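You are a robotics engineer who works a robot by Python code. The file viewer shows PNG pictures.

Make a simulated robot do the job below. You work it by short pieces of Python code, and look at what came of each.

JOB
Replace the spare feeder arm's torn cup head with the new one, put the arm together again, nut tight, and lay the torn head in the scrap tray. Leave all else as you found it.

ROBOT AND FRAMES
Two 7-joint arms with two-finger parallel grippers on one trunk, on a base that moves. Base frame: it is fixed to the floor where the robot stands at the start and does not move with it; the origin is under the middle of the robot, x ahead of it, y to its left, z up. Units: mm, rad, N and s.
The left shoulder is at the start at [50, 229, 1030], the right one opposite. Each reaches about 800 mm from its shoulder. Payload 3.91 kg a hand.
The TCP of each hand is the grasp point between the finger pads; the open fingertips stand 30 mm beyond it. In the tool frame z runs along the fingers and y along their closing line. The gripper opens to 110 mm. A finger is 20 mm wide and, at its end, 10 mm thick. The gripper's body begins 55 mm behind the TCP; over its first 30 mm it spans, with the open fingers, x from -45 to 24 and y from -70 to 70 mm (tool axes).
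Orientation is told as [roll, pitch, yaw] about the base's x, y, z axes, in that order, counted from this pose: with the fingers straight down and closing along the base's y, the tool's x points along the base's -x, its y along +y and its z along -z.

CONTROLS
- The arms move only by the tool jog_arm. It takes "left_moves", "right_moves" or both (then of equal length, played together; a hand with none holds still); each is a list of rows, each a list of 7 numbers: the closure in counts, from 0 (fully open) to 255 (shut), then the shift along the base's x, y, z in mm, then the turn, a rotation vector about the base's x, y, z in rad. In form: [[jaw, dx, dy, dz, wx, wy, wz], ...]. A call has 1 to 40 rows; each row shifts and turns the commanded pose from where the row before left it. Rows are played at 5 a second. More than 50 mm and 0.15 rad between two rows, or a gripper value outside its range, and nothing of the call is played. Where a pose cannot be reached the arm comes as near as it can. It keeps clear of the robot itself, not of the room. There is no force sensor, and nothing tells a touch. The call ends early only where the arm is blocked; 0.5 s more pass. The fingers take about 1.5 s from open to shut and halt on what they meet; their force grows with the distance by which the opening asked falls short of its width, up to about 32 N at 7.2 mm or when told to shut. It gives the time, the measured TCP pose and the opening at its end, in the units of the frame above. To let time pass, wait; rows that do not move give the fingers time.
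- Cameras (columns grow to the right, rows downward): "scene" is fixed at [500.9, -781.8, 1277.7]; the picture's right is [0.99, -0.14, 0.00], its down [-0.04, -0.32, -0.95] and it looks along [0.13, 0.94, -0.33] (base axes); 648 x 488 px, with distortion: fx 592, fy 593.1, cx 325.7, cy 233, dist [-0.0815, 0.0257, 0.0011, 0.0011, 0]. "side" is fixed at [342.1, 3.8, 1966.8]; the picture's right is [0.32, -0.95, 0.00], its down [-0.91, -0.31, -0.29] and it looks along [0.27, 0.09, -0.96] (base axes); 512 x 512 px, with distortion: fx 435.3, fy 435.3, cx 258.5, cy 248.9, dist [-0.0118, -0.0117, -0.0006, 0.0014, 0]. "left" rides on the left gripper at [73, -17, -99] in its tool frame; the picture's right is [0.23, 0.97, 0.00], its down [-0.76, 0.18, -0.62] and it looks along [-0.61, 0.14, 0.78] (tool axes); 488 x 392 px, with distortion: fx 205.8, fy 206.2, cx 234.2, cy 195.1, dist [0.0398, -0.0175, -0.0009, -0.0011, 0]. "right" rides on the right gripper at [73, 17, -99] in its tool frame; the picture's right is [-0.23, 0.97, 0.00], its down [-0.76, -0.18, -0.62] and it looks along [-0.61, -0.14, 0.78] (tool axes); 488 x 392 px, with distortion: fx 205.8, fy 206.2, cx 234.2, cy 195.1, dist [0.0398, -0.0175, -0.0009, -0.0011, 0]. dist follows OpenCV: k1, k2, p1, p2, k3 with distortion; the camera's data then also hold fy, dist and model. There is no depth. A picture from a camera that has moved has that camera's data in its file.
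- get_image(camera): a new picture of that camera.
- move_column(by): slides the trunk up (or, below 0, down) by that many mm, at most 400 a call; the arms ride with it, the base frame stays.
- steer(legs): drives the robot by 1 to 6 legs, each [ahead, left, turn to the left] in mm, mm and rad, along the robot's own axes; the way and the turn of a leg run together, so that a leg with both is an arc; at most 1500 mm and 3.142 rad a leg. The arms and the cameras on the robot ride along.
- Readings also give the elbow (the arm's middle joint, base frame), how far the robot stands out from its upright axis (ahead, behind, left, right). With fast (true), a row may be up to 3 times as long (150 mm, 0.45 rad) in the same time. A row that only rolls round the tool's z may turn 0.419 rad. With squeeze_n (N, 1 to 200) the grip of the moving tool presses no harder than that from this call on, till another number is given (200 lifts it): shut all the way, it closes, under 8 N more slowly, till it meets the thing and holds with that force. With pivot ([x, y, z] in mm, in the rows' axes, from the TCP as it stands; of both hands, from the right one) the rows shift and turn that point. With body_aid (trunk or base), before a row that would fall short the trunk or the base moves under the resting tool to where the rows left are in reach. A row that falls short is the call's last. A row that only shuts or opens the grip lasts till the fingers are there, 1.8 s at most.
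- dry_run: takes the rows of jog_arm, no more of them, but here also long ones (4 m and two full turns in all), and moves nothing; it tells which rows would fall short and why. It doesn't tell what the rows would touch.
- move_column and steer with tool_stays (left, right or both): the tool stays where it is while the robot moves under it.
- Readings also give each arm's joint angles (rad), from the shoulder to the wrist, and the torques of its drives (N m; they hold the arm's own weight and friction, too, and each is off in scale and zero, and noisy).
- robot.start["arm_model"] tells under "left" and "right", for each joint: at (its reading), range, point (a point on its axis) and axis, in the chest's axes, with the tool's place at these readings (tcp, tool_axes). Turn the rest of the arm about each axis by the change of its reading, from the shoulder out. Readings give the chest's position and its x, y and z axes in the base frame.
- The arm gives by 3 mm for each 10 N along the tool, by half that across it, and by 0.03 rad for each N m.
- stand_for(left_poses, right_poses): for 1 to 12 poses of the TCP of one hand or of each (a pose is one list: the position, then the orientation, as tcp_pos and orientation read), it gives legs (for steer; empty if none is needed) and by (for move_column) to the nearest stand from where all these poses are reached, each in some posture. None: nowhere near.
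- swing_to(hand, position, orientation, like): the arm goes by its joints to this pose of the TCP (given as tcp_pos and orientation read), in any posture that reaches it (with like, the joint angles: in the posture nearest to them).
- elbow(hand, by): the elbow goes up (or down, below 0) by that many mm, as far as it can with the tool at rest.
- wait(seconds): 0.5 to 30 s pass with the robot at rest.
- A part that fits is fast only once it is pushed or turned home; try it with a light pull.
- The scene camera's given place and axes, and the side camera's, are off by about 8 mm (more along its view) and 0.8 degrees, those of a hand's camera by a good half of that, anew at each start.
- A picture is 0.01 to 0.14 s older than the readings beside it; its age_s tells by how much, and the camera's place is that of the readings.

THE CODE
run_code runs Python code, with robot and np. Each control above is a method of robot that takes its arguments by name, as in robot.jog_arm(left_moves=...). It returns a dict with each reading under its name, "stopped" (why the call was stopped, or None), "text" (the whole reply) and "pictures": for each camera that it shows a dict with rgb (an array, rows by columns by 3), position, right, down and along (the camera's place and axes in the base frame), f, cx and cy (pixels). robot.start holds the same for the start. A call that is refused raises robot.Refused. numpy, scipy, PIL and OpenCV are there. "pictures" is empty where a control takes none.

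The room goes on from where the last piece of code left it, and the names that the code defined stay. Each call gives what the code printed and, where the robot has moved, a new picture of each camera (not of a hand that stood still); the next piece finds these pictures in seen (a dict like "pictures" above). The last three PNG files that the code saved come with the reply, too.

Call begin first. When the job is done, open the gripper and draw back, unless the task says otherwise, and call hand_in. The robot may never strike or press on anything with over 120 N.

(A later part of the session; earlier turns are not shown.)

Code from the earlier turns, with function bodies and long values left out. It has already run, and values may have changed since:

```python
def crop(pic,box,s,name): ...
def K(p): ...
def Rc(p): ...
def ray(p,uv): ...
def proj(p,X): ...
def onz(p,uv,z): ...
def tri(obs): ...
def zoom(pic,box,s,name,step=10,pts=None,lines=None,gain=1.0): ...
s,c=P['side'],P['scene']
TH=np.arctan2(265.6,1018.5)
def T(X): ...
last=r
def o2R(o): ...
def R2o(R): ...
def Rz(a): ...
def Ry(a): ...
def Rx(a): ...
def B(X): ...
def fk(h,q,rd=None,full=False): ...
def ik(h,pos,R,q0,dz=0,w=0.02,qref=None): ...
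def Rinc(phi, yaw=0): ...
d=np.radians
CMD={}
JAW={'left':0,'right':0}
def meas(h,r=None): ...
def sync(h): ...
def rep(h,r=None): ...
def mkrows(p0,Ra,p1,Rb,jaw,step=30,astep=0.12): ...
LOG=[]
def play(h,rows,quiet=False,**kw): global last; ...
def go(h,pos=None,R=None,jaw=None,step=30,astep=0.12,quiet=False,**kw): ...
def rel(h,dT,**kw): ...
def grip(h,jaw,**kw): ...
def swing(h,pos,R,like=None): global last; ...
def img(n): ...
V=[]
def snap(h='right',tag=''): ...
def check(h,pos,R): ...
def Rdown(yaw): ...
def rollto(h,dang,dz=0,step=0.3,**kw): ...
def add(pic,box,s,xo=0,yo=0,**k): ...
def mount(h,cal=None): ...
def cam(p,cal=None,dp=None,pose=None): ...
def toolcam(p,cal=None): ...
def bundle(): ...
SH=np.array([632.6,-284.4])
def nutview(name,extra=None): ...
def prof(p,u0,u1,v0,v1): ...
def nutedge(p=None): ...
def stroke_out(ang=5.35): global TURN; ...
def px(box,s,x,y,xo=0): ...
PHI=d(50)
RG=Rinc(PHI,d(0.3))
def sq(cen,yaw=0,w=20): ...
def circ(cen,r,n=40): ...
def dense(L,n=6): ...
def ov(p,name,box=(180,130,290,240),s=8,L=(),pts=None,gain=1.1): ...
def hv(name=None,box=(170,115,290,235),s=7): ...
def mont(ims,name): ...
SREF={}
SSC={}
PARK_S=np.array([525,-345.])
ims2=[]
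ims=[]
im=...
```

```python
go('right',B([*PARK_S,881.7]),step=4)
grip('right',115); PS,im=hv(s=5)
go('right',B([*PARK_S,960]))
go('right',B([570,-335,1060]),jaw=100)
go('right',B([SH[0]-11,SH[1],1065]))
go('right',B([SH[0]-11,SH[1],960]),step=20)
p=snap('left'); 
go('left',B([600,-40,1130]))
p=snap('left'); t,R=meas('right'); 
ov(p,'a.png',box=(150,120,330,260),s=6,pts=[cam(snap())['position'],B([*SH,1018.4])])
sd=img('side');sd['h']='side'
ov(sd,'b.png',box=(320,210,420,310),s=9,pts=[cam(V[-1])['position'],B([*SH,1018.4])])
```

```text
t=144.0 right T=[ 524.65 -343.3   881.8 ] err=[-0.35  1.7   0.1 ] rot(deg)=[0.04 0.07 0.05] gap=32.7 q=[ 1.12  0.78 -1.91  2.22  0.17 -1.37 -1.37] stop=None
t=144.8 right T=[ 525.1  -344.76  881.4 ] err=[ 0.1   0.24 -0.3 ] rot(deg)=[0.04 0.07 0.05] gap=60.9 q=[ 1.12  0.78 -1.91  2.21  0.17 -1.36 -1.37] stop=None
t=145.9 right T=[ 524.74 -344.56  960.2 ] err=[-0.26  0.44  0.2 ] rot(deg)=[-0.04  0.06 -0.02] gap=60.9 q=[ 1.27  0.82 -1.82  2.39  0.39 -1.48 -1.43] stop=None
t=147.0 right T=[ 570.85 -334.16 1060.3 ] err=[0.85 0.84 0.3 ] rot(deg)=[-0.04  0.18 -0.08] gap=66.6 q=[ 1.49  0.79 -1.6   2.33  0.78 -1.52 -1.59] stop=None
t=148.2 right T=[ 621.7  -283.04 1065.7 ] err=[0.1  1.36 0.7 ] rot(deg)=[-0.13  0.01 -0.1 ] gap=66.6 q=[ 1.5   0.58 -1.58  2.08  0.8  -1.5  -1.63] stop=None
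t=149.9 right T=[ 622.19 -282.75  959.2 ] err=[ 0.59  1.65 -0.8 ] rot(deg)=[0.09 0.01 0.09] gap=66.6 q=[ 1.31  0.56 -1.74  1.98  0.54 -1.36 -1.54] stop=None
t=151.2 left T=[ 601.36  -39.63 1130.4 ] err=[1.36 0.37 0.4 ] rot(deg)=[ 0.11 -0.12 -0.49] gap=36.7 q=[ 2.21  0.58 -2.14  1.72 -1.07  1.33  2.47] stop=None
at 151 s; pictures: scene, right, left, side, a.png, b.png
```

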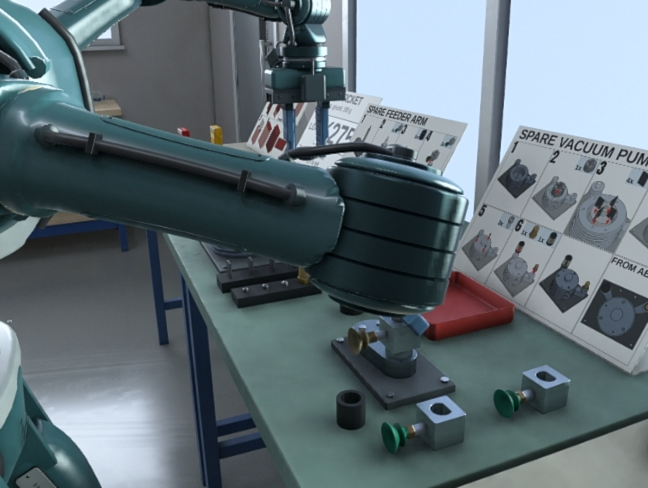

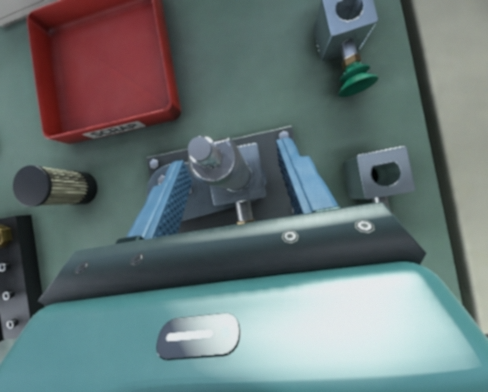

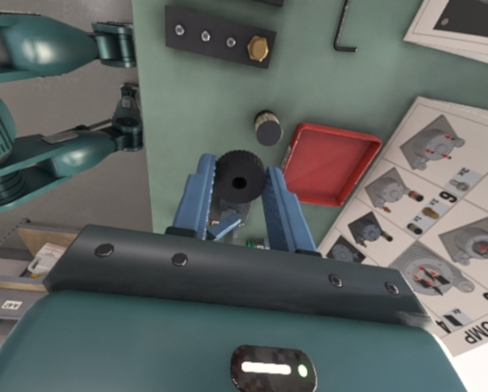

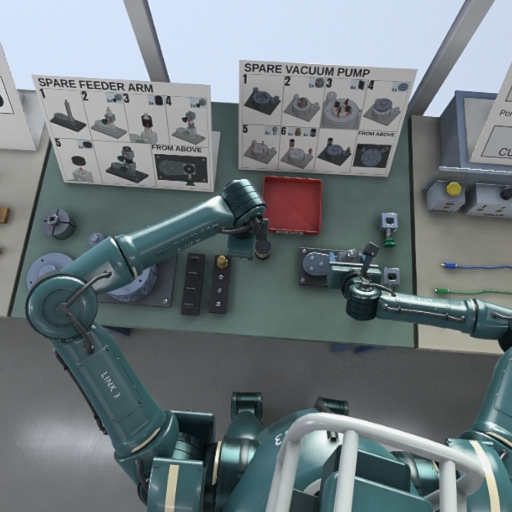

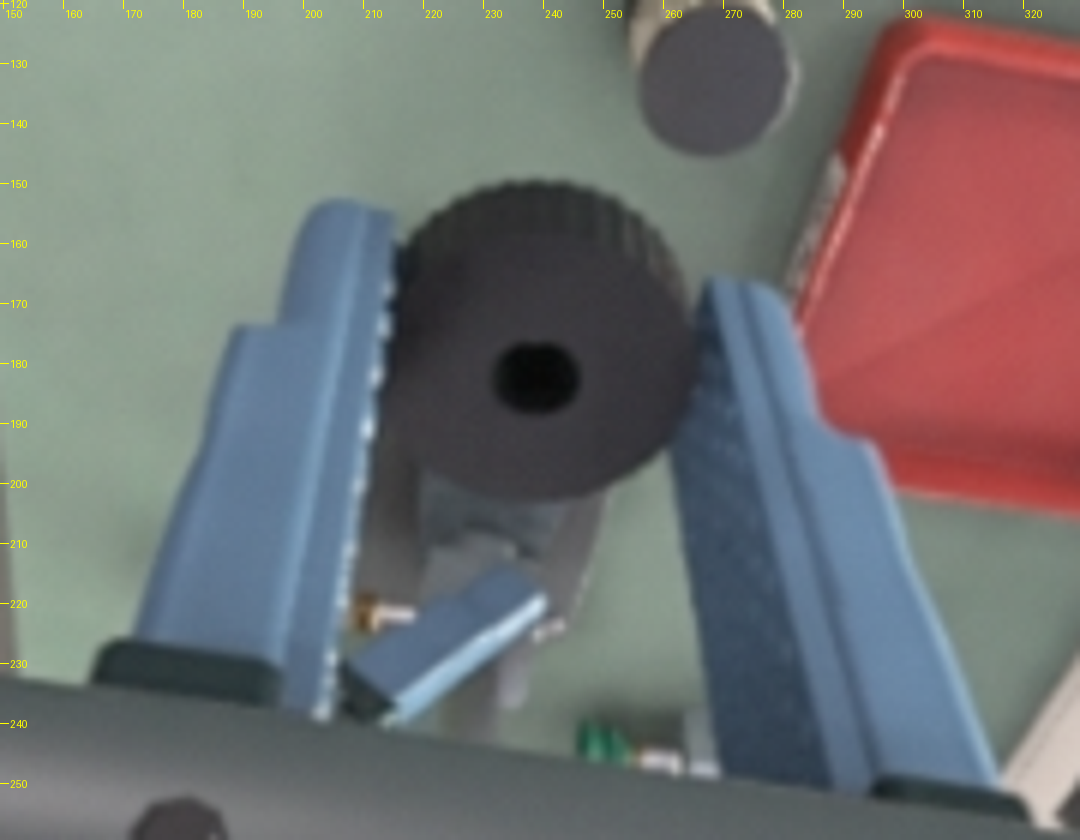

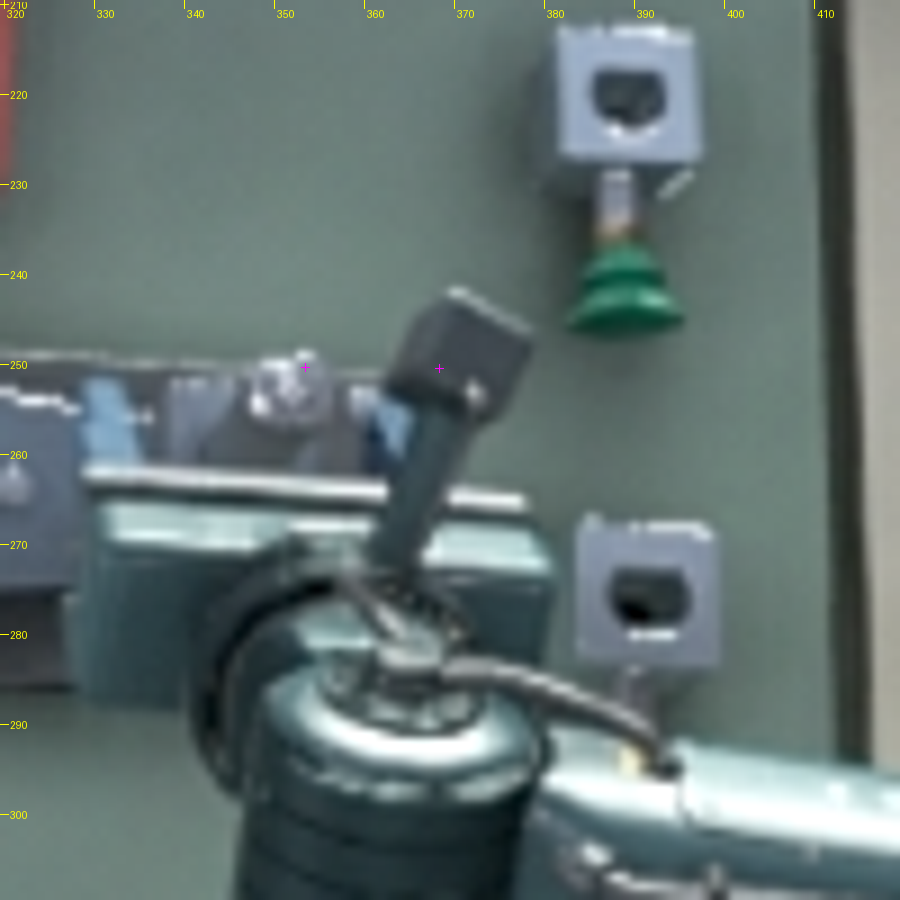

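```python
go('left',B([570,70,1220]))
go('right',B([SH[0]-11,SH[1],933]),step=8); print(last['right_joint torques'])
LOW_POSE=CMD['right']
grip('right',255)
LREF={};LSC={};ims=[]
LREF[0],im=hv(s=5); ims.append(im); LSC[0]=img('scene')
rel('right',[0,0,10],step=3); LREF[10],im=hv(s=5); ims.append(im); print(last['right_joint torques'])
rel('right',[0,0,30],step=5); LREF[40],im=hv(s=5); ims.append(im); print(last['right_joint torques'])
mont(ims,'a.png')
```

```text
t=152.7 left T=[ 571.87   68.41 1221.1 ] err=[ 1.87 -1.59  1.1 ] rot(deg)=[ 0.11 -0.12 -0.37] gap=36.7 q=[ 2.44  0.86 -2.15  1.74 -1.03  1.62  2.27] stop=None
t=153.8 right T=[ 622.03 -283.74  933.3 ] err=[0.43 0.66 0.3 ] rot(deg)=[-0.09  0.01 -0.06] gap=66.6 q=[ 1.28  0.55 -1.75  1.95  0.5  -1.34 -1.52] stop=None
[14.78, -0.47, 5.94, 1.06, -0.53, 0.09, -0.07]
t=155.0 right T=[ 621.98 -283.94  932.9 ] err=[ 0.38  0.46 -0.1 ] rot(deg)=[-0.04  0.12 -0.02] gap=40.0 q=[ 1.28  0.55 -1.75  1.95  0.49 -1.33 -1.52] stop=None
t=156.1 right T=[ 621.91 -283.4   942.4 ] err=[ 0.31  1.   -0.6 ] rot(deg)=[-0.09  0.12 -0.06] gap=40.0 q=[ 1.3   0.56 -1.74  1.97  0.52 -1.35 -1.53] stop=None
[16.29, -0.64, 6.67, 1.71, -0.52, -0.23, -0.09]
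t=157.7 right T=[ 622.31 -285.06  972.  ] err=[ 0.71 -0.66 -1.  ] rot(deg)=[-0.04  0.12 -0.02] gap=40.0 q=[ 1.35  0.57 -1.7   2.01  0.58 -1.39 -1.56] stop=None
[16.57, 0.01, 6.97, 1.27, -0.57, -0.07, -0.12]
at 158 s; pictures: scene, right, left, side, a.png
```

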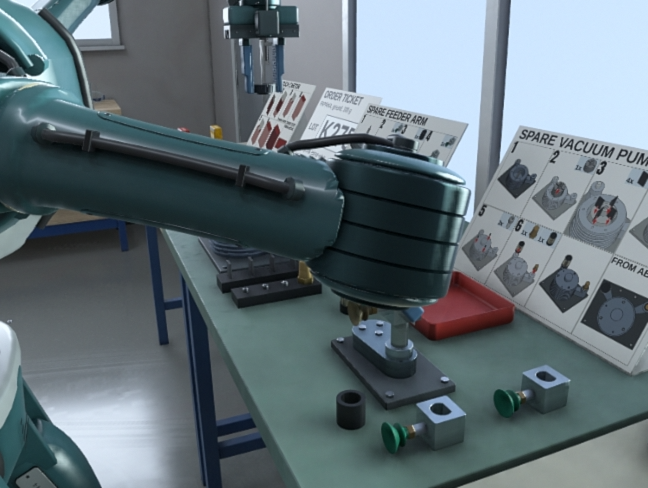

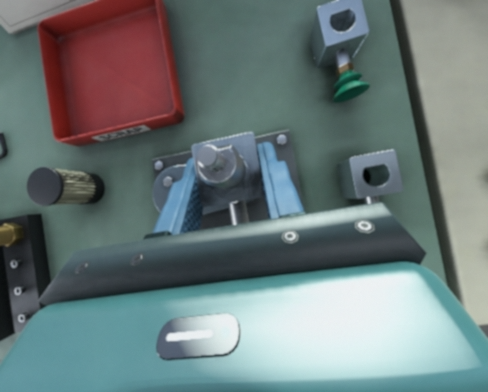

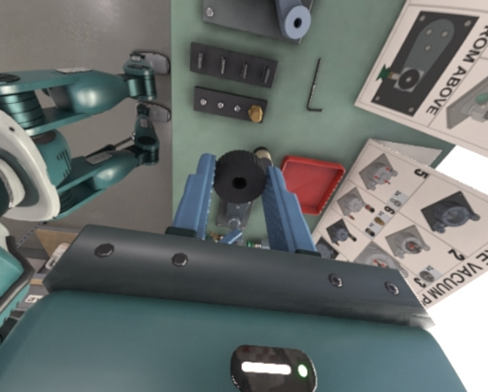

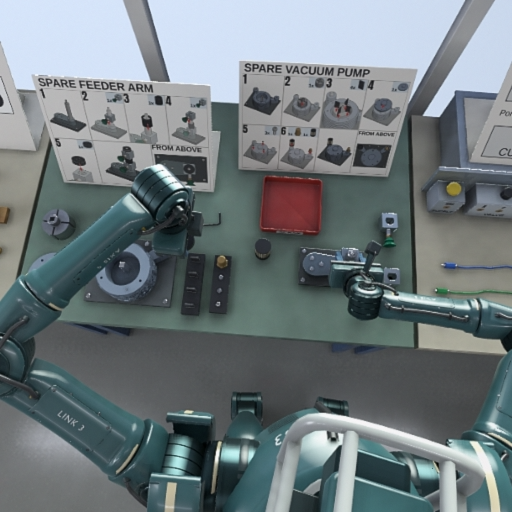

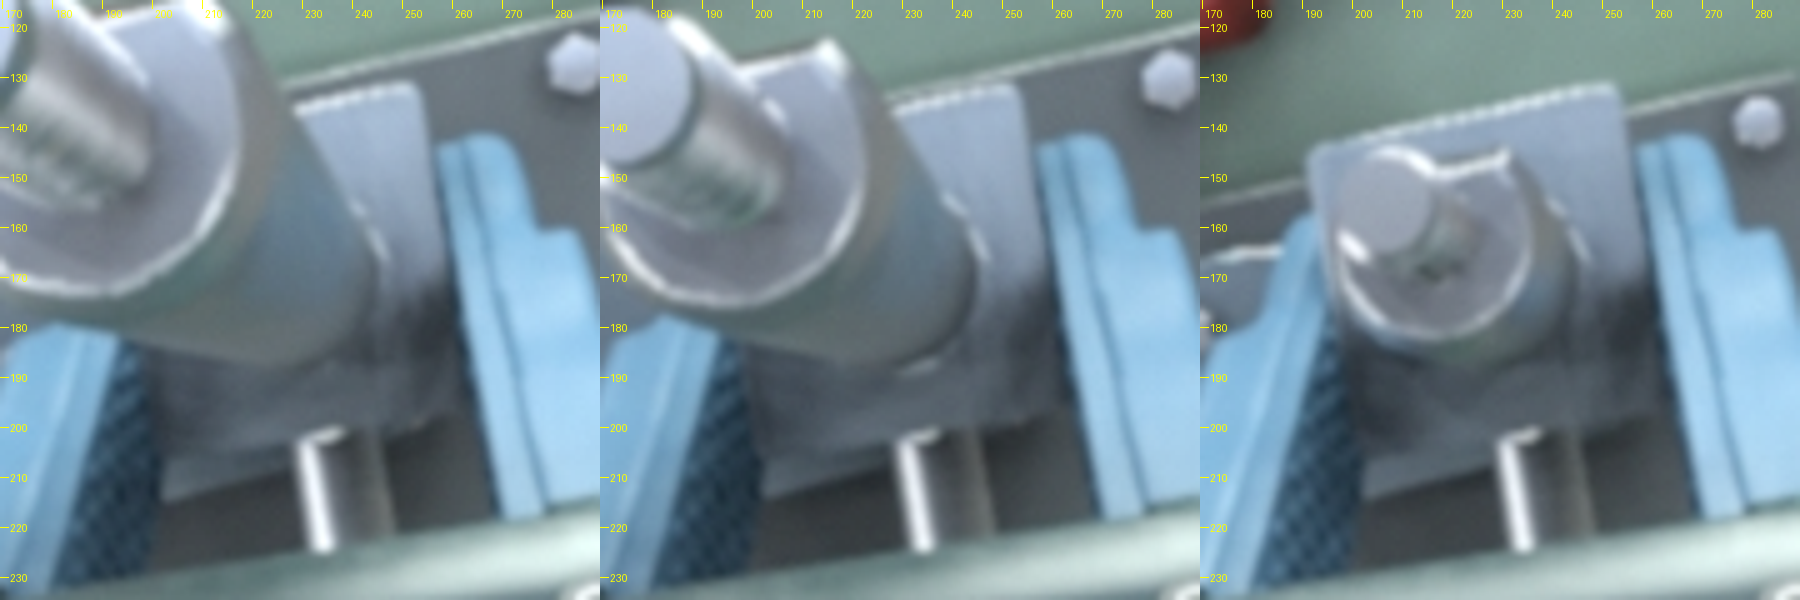

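```python
for k,dz in((68,28),(98,30),(104,6),(110,6),(128,18)):
    rel('right',[0,0,dz],step=5); LREF[k],im=hv(s=5); LSC[k]=img('scene'); print(last['right_joint torques'])
rel('right',[0,0,20])
def segd(P_,a,b):
    t=np.clip((P_-a)@(b-a)/((b-a)@(b-a)),0,1); return np.linalg.norm(P_-a-t*(b-a))
def clear(q):
    p,R,pts=fk('right',q,full=True)
    S=[B([*SH,z]) for z in range(900,1020,10)]+[B([*SH,1018.4])]
    return round(min(segd(x,pts[3],pts[5]) for x in S)),round(min(segd(x,pts[5],p) for x in S))
for yaw in(0,15,30):
  for cen in([810,-150],[800,-130]):
    R=Rinc(PHI,d(yaw)); pos=B([*cen,886])-Rz(TH+d(yaw))@np.array([11,0,0])
    for q0 in ([1.3,0.1,-1.7,1.0,0.6,-0.8,-2.0],[1.7,0.0,-2.4,1.0,0.9,-0.6,-1.6]):
        q,e=ik('right',pos,R,q0); pts=fk('right',q,full=True)[2]; print(yaw,cen,q,round(e,1),T(pts[3]),T(pts[5]),clear(q))
```

```text
t=159.2 right T=[ 622.68 -284.02 1000.6 ] err=[ 1.08  0.38 -0.4 ] rot(deg)=[-0.09  0.12 -0.06] gap=40.0 q=[ 1.4   0.58 -1.67  2.04  0.65 -1.43 -1.58] stop=None
[16.63, -0.46, 7.24, 0.7, -0.6, 0.24, -0.14]
t=160.7 right T=[ 621.95 -284.45 1030.7 ] err=[ 0.35 -0.05 -0.3 ] rot(deg)=[-0.04  0.01 -0.02] gap=40.0 q=[ 1.45  0.58 -1.62  2.06  0.73 -1.47 -1.61] stop=None
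[16.47, -0.12, 7.15, 0.45, -0.54, 0.08, -0.12]
t=161.6 right T=[ 621.96 -283.62 1036.3 ] err=[ 0.36  0.78 -0.7 ] rot(deg)=[-0.04  0.12  0.09] gap=40.0 q=[ 1.46  0.58 -1.61  2.07  0.74 -1.48 -1.61] stop=None
[16.93, 0.18, 7.47, 0.13, -0.51, 0.04, -0.13]
t=162.3 right T=[ 621.07 -285.04 1042.6 ] err=[-0.53 -0.64 -0.4 ] rot(deg)=[-0.09 -0.05 -0.12] gap=40.0 q=[ 1.47  0.59 -1.6   2.07  0.75 -1.49 -1.62] stop=None
[16.65, 0.05, 7.24, 0.33, -0.54, 0.03, -0.14]
t=163.4 right T=[ 621.98 -284.35 1060.7 ] err=[ 0.38  0.05 -0.3 ] rot(deg)=[-0.05  0.18  0.04] gap=40.0 q=[ 1.5   0.58 -1.57  2.08  0.8  -1.51 -1.63] stop=None
[16.65, -1.07, 7.13, 0.03, -0.54, -0.03, -0.16]
t=164.1 right T=[ 622.14 -284.5  1080.4 ] err=[ 0.54 -0.1  -0.6 ] rot(deg)=[-0.05  0.18  0.04] gap=40.0 q=[ 1.53  0.59 -1.54  2.09  0.85 -1.54 -1.65] stop=None
0 [810, -150] [ 1.21 -0.2  -1.64  0.58  0.71 -0.87 -1.99] 0.0 [ 467.54 -345.93 1122.29] [ 676.87 -150.07 1031.58] (84, 142)
0 [810, -150] [ 1.38 -0.26 -2.22  0.58  1.22 -0.73 -1.85] 0.1 [ 475.24 -331.4  1161.53] [ 676.83 -150.09 1031.57] (96, 142)
0 [800, -130] [ 1.2  -0.25 -1.65  0.56  0.69 -0.89 -1.97] 0.0 [ 462.92 -331.66 1122.  ] [ 666.87 -130.08 1031.58] (100, 159)
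0 [800, -130] [ 1.37 -0.31 -2.21  0.56  1.21 -0.75 -1.83] 0.1 [ 469.91 -318.02 1159.29] [ 666.83 -130.09 1031.57] (111, 159)
15 [810, -150] [ 1.22 -0.07 -1.65  0.72  0.82 -0.74 -2.26] 0.0 [ 475.85 -384.27 1122.35] [ 681.4  -184.49 1031.57] (58, 112)
15 [810, -150] [ 1.42 -0.15 -2.23  0.72  1.27 -0.55 -2.07] 0.1 [ 486.62 -364.25 1173.58] [ 681.36 -184.5  1031.55] (73, 112)
15 [800, -130] [ 1.21 -0.11 -1.66  0.72  0.79 -0.76 -2.21] 0.0 [ 473.6  -372.21 1121.75] [ 671.41 -164.49 1031.57] (72, 127)
15 [800, -130] [ 1.42 -0.2  -2.23  0.72  1.25 -0.57 -2.02] 0.1 [ 483.71 -351.83 1173.34] [ 671.37 -164.51 1031.55] (86, 127)
30 [810, -150] [ 1.2  -0.01 -1.59  0.74  1.05 -0.63 -2.72] 0.1 [ 476.7  -404.49 1118.65] [ 694.65 -216.55 1031.56] (41, 93)
30 [810, -150] [ 1.38 -0.06 -2.08  0.74  1.44 -0.45 -2.59] 0.2 [ 488.9  -392.28 1162.79] [ 694.56 -216.55 1031.54] (53, 93)
30 [800, -130] [ 1.21 -0.04 -1.61  0.75  1.01 -0.64 -2.64] 0.1 [ 476.07 -394.48 1119.46] [ 684.66 -196.56 1031.56] (50, 103)
30 [800, -130] [ 1.4  -0.1  -2.12  0.75  1.4  -0.45 -2.5 ] 0.1 [ 488.   -379.82 1166.37] [ 684.58 -196.56 1031.54] (63, 103)
at 164 s; pictures: scene, right, side
```

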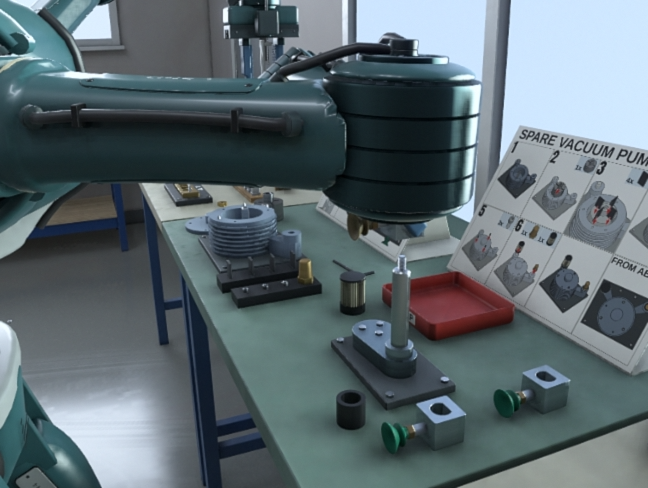

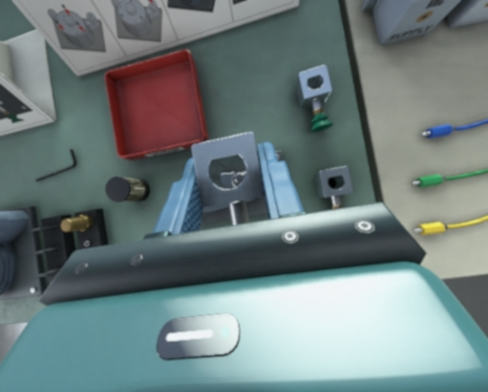

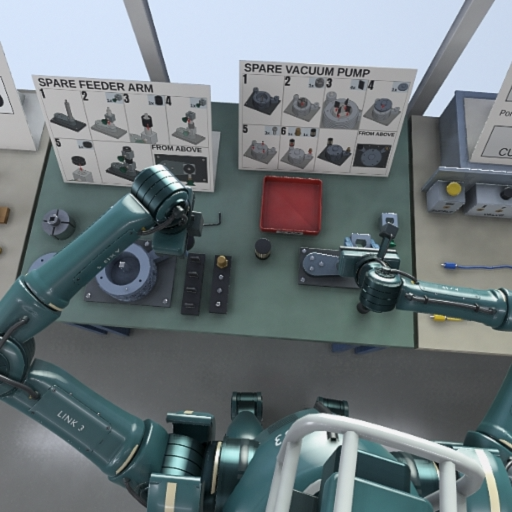

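```python
def dry(h,targets):
    p,R=CMD[h]; rows=[]
    for pp,RR in targets: rows+=mkrows(p,R,pp,RR,JAW[h],step=45); p,R=pp,RR
    print(robot.dry_run(**{h+'_moves':[[int(x[0])]+[float(y) for y in x[1:]] for x in rows]})['text'])
TR=np.array([797,-137.])
dry('right',[(B([700,-170,1090]),RG),(B([*TR,1000]),RG),(B([*TR,884]),RG)])
go('right',B([700,-170,1090]))
go('right',B([*TR,1000]))
print(clear(last['right_joint angles']))
go('right',B([*TR,945]),step=15)
print(clear(last['right_joint angles']),last['right_joint torques'])
```

```text
every row is in reach
t=165.7 right T=[ 700.4  -171.07 1089.7 ] err=[ 0.4  -1.07 -0.3 ] rot(deg)=[ 0.   -0.05 -0.04] gap=40.0 q=[ 1.55  0.17 -1.53  1.54  0.87 -1.46 -1.76] stop=None
t=167.2 right T=[ 796.06 -137.11  999.7 ] err=[-0.94 -0.11 -0.3 ] rot(deg)=[-0.04  0.18 -0.02] gap=40.0 q=[ 1.4  -0.11 -1.58  0.85  0.81 -1.11 -1.99] stop=None
(153, 185)
t=168.4 right T=[ 797.03 -134.99  945.4 ] err=[0.03 2.01 0.4 ] rot(deg)=[-0.05  0.18  0.09] gap=40.0 q=[ 1.31 -0.16 -1.61  0.73  0.75 -1.01 -1.98] stop=None
(119, 168) [22.06, -2.19, 4.64, 0.57, -0.43, 0.29, -0.1]
at 168 s; pictures: scene, right, side
```

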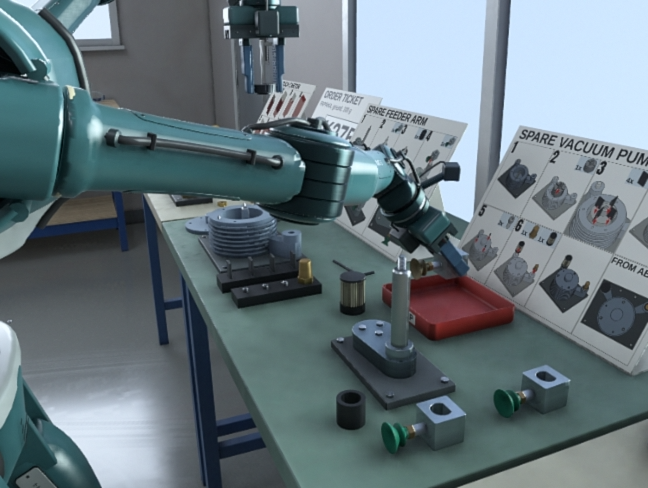

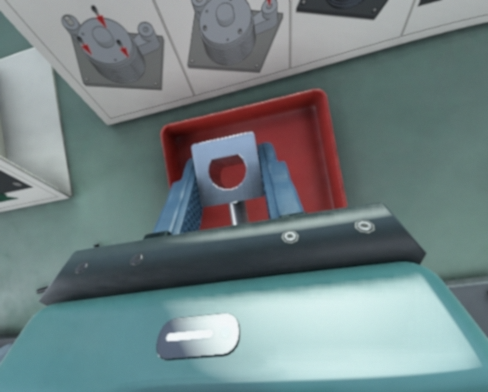

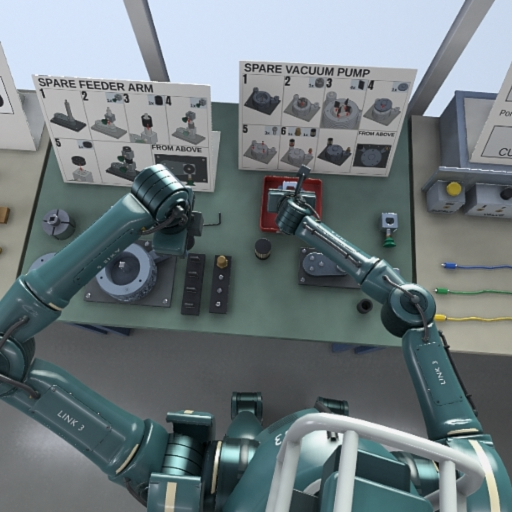

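```python
TR=np.array([801,-137.])
go('right',B([*TR,915]),step=10); print(clear(last['right_joint angles']),last['right_joint torques'])
a=img('scene')
go('right',B([*TR,895]),step=6); print(clear(last['right_joint angles']),last['right_joint torques'])
t0=last['right_joint torques'][0]
for z in(890,888,886,884.5,883,882):
    go('right',B([*TR,z]),step=4); tq=last['right_joint torques']; print(z,tq)
    if tq[0]<t0-2: break
sc=img('scene'); mont([zoom(x,(370,220,520,345),6,None,gain=1.2) for x in(a,sc)],'a.png')
```

```text
t=169.6 right T=[ 801.03 -135.51  915.9 ] err=[0.03 1.49 0.9 ] rot(deg)=[-0.04  0.01 -0.08] gap=40.0 q=[ 1.26 -0.21 -1.62  0.6   0.74 -0.93 -2.01] stop=None
(105, 160) [21.12, -3.49, 3.58, 0.62, -0.49, 0.36, -0.09]
t=170.9 right T=[ 801.67 -136.61  896.3 ] err=[0.67 0.39 1.3 ] rot(deg)=[-0.04  0.01 -0.08] gap=40.0 q=[ 1.22 -0.26 -1.63  0.5   0.73 -0.87 -2.04] stop=None
(99, 156) [20.96, -3.19, 3.09, 0.82, -0.4, 0.39, -0.11]
t=171.6 right T=[ 801.71 -134.87  891.6 ] err=[0.71 2.13 1.6 ] rot(deg)=[-0.13  0.12 -0.21] gap=40.0 q=[ 1.21 -0.27 -1.63  0.47  0.73 -0.86 -2.04] stop=None
890 [21.0, -3.86, 2.73, 0.4, -0.45, 0.5, -0.07]
t=172.2 right T=[ 801.12 -135.95  889.4 ] err=[0.12 1.05 1.4 ] rot(deg)=[-0.09 -0.16 -0.17] gap=40.0 q=[ 1.21 -0.27 -1.63  0.47  0.73 -0.85 -2.04] stop=None
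888 [20.47, -3.01, 2.72, 0.86, -0.45, 0.38, -0.07]
t=173.0 right T=[ 801.85 -135.52  887.7 ] err=[0.85 1.48 1.7 ] rot(deg)=[ 0.   -0.16 -0.1 ] gap=40.0 q=[ 1.2  -0.28 -1.63  0.45  0.73 -0.84 -2.05] stop=None
886 [19.87, -3.94, 3.0, 0.19, -0.29, 0.45, -0.16]
t=173.3 right T=[ 802.07 -135.48  887.7 ] err=[1.07 1.52 3.2 ] rot(deg)=[ 0.   -0.16 -0.1 ] gap=40.0 q=[ 1.2  -0.29 -1.62  0.44  0.73 -0.84 -2.05] stop=None
884.5 [18.07, -4.0, 2.38, 0.25, -0.27, 0.36, -0.11]
at 173 s; pictures: scene, right, side, a.png
```

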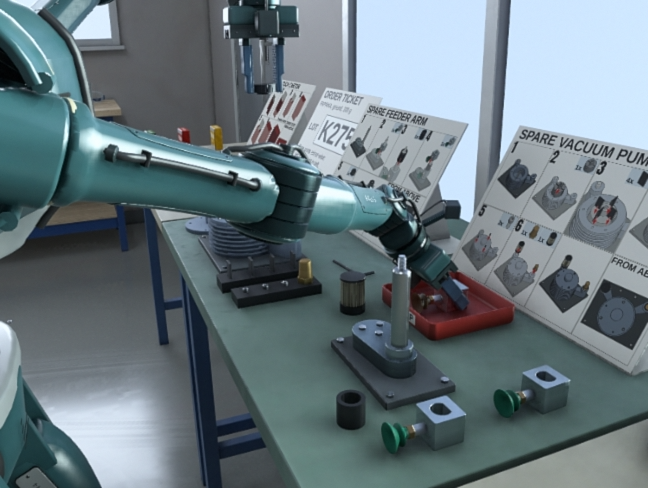

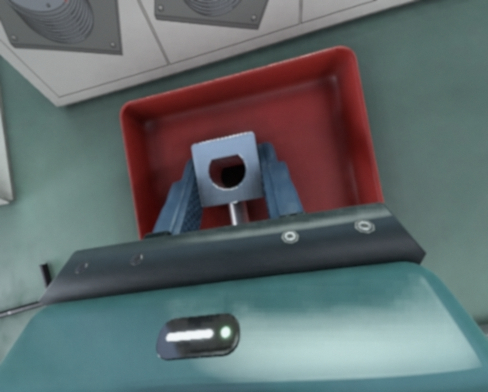

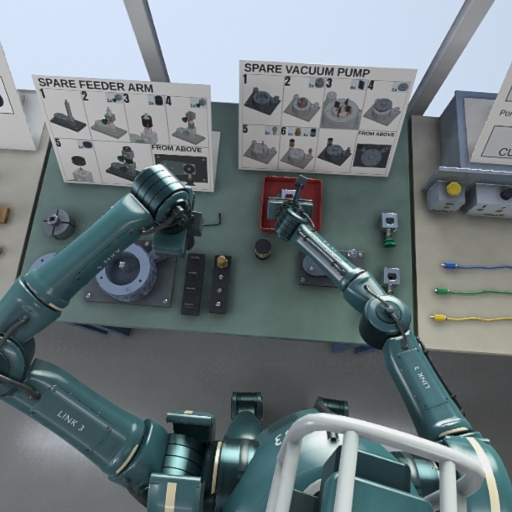

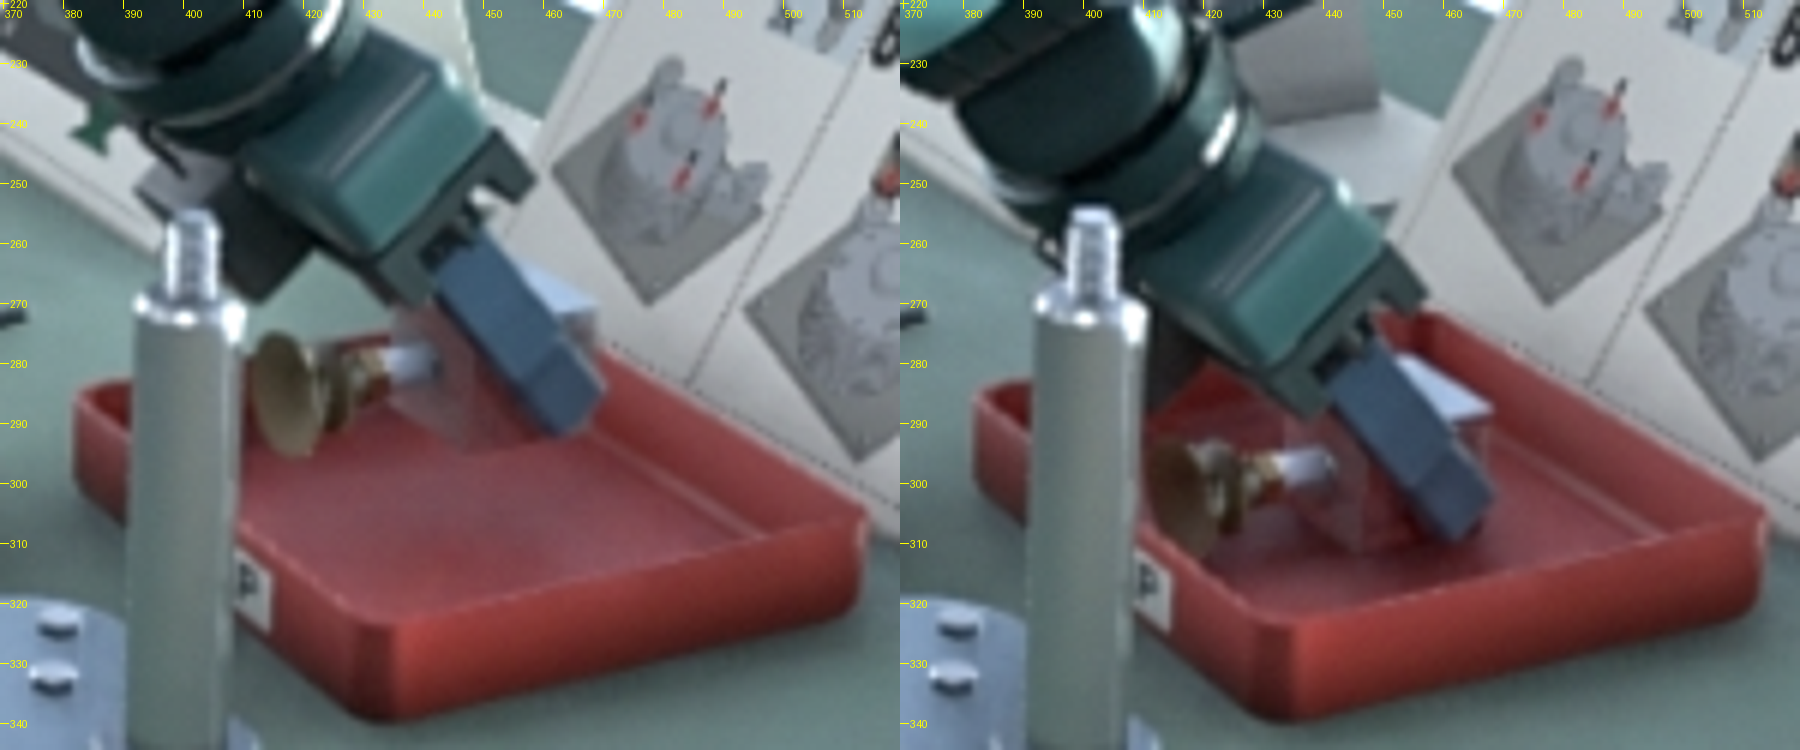

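```python
go('right',B([*TR,886]),step=4)
grip('right',105)
go('right',B([*TR,930]),step=12)
go('right',B([780,-150,1070]))
p=snap(); zoom(p,(150,100,330,240),5,'b.png')
NH=np.array([767.2,-405.5]); NY=d(3.2); RN=Rinc(PHI,NY)
def gpos(cen,yaw,z): return B([*cen,z])-Rz(TH+yaw)@np.array([11,0,0])
go('right',gpos(NH,NY,1070),RN,jaw=90)
go('right',gpos(NH,NY,945),RN)
print(clear(last['right_joint angles']))
p=snap(); ov(p,'a.png',L=[sq([*NH,884.3],NY)])
```

```text
t=173.7 right T=[ 801.97 -135.45  887.7 ] err=[0.97 1.55 1.7 ] rot(deg)=[-0.    0.06  0.07] gap=40.0 q=[ 1.2  -0.29 -1.62  0.44  0.73 -0.84 -2.05] stop=None
t=174.5 right T=[ 802.07 -135.48  887.5 ] err=[1.07 1.52 1.5 ] rot(deg)=[0.04 0.07 0.11] gap=65.0 q=[ 1.2  -0.28 -1.62  0.44  0.73 -0.84 -2.05] stop=None
t=175.8 right T=[ 800.93 -135.9   929.8 ] err=[-0.07  1.1  -0.2 ] rot(deg)=[-0.    0.06  0.07] gap=65.0 q=[ 1.3  -0.2  -1.65  0.65  0.78 -0.95 -2.  ] stop=None
t=177.2 right T=[ 778.02 -149.25 1071.5 ] err=[-1.98  0.75  1.5 ] rot(deg)=[0.04 0.07 0.11] gap=65.0 q=[ 1.53 -0.01 -1.55  1.07  0.9  -1.26 -1.96] stop=None
t=179.5 right T=[ 756.41 -403.32 1071.1 ] err=[0.19 2.79 1.1 ] rot(deg)=[-0.04 -0.05  0.06] gap=71.2 q=[ 1.49  0.76 -1.51  1.63  0.97 -1.11 -2.21] stop=None
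t=181.0 right T=[ 757.15 -406.    944.2 ] err=[ 0.94  0.12 -0.8 ] rot(deg)=[-0.    0.01 -0.08] gap=71.2 q=[ 1.27  0.71 -1.58  1.52  0.74 -0.91 -2.1 ] stop=None
(145, 133)
at 181 s; pictures: scene, right, side, b.png, a.png
```

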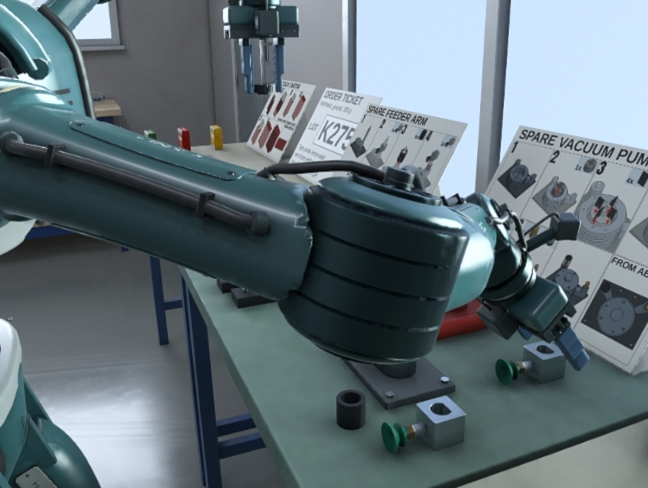

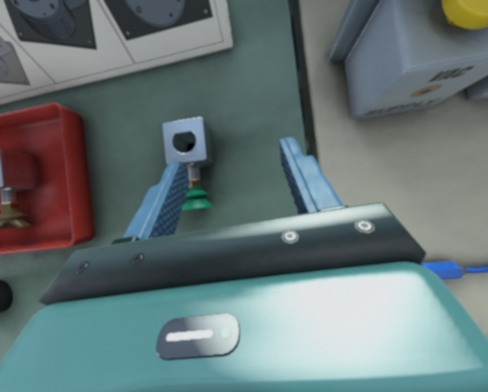

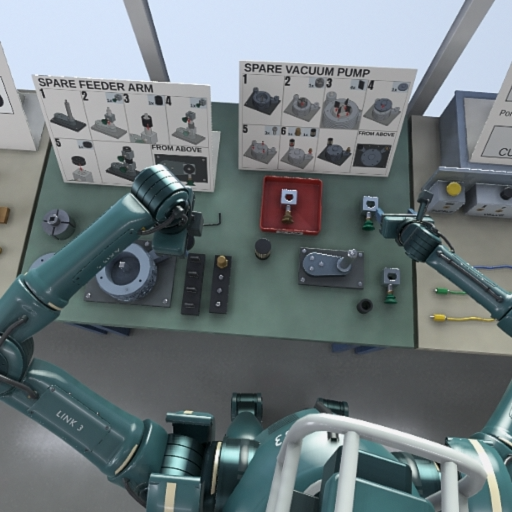

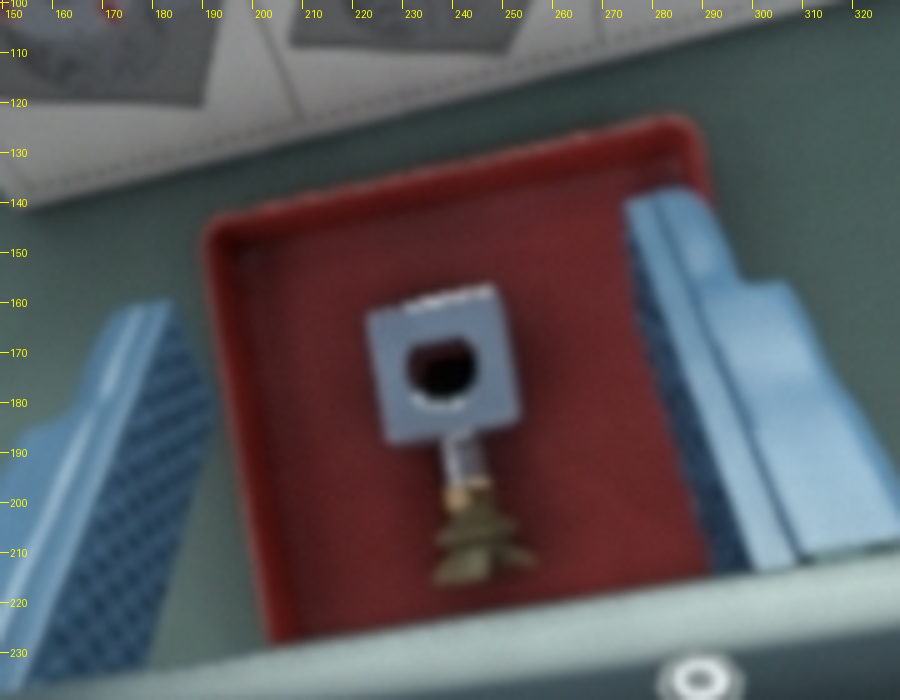

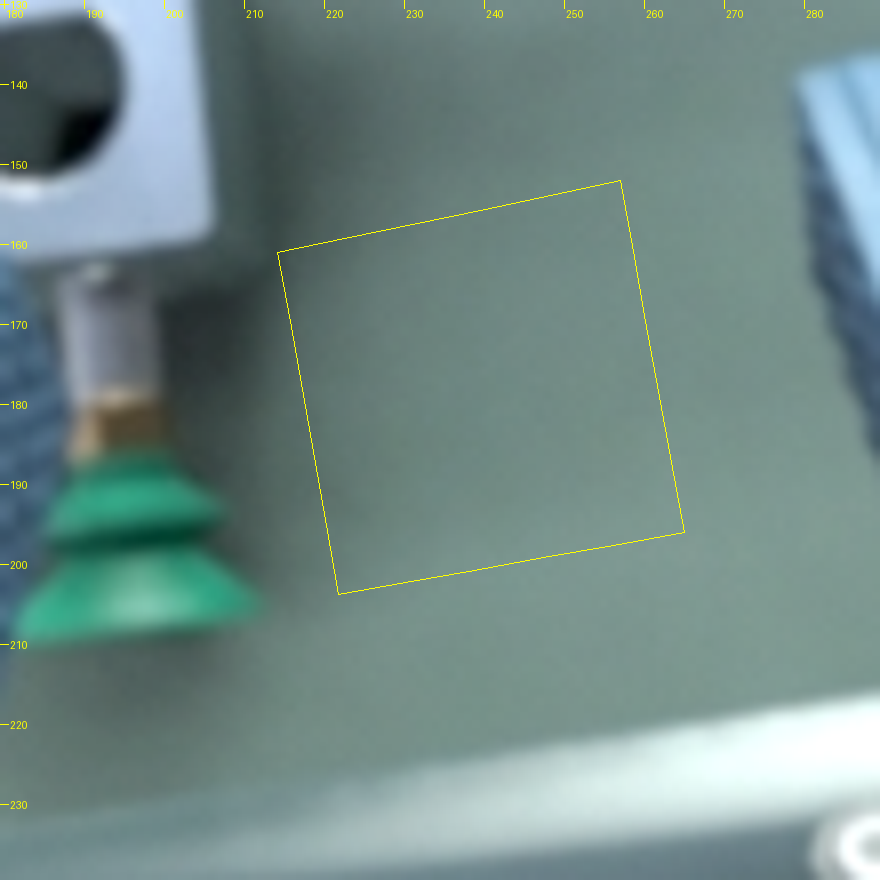

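```python
p=snap(); ov(p,'a.png',box=(150,100,240,220),s=9)
sd=img('side');sd['h']='side'
mont([zoom(x,(240,165,420,325),5,None) for x in(s,sd)],'b.png')
r=robot.wait(seconds=2); p2=snap()
print(np.abs(p2['rgb'][110:215,155:215].astype(float)-p['rgb'][110:215,155:215]).mean())
for l in LOG[-6:]: print(l[2]['time'],l[2]['right_joint torques'],l[2]['stopped'])
```

```text
35.23095238095238
173.7 [19.54, -3.28, 2.75, 0.99, -0.17, 0.19, -0.09] None
174.5 [19.94, -4.16, 2.67, 0.45, -0.3, 0.36, -0.09] None
175.8 [19.87, -3.28, 3.96, -0.23, -0.33, 0.44, -0.14] None
177.2 [20.45, -1.13, 5.96, -0.68, -0.38, 0.25, -0.14] None
179.5 [18.07, -0.01, 7.16, -0.1, -0.39, 0.37, -0.07] None
181.0 [18.47, 1.42, 6.86, 0.85, -0.29, 0.33, -0.14] None
at 183 s; pictures: scene, side, a.png, b.png
```

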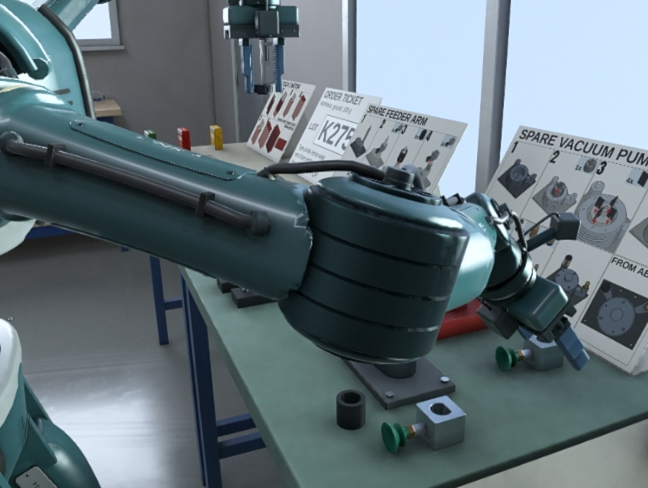

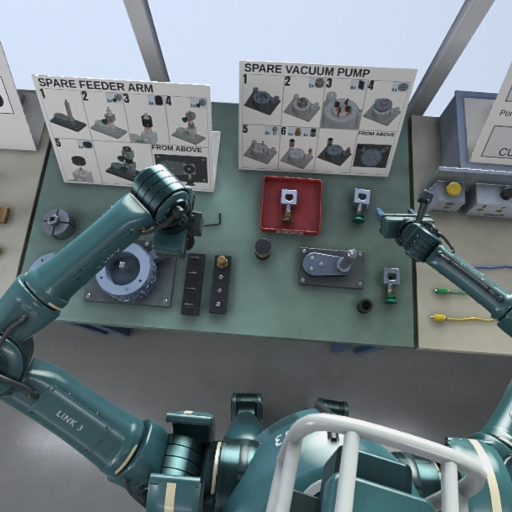

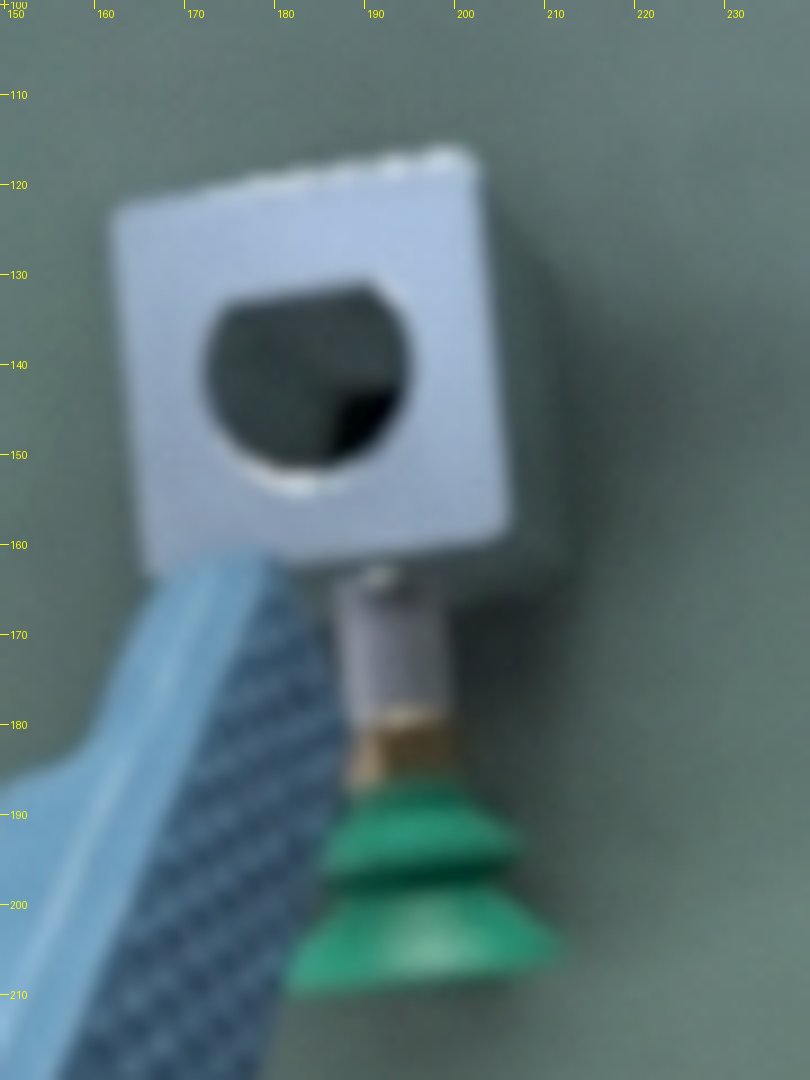

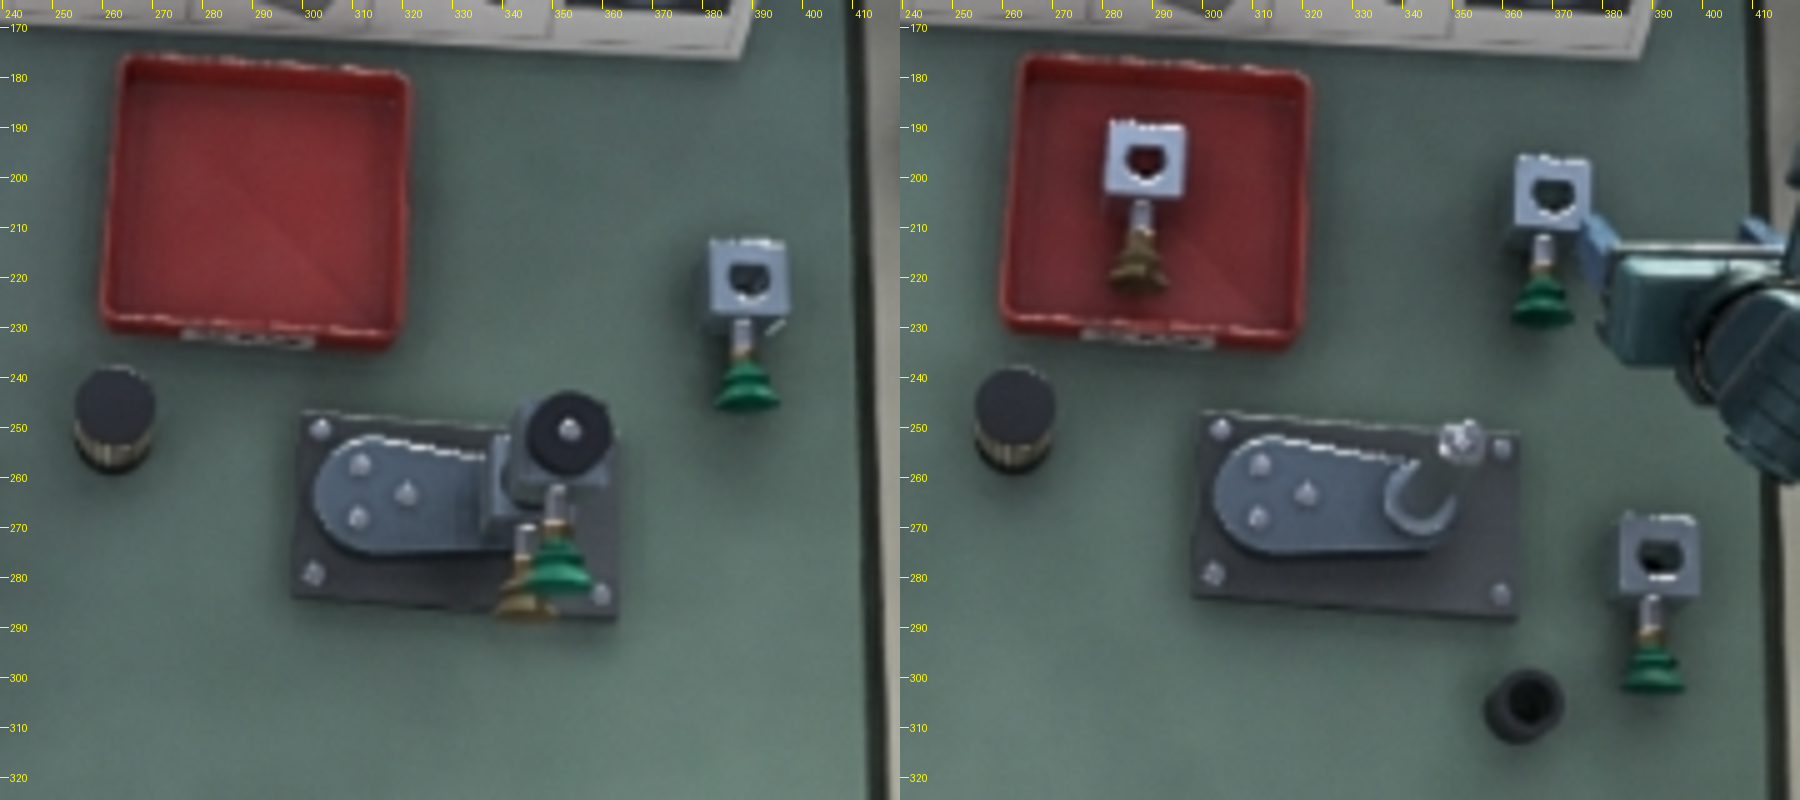

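```python
ims=[]
for i in range(3):
    p=snap(); ims.append(zoom(p,(110,70,230,210),5,None))
    if i: print(np.abs(p['rgb'][80:200,120:200].astype(float)-pp['rgb'][80:200,120:200]).mean())
    pp=p
    if i<2: last=robot.wait(seconds=2)
mont(ims,'a.png'); print(last['time'])
```

```text
6.416701388888889
3.3397916666666667
187.2
at 187 s; pictures: scene, side, a.png
```

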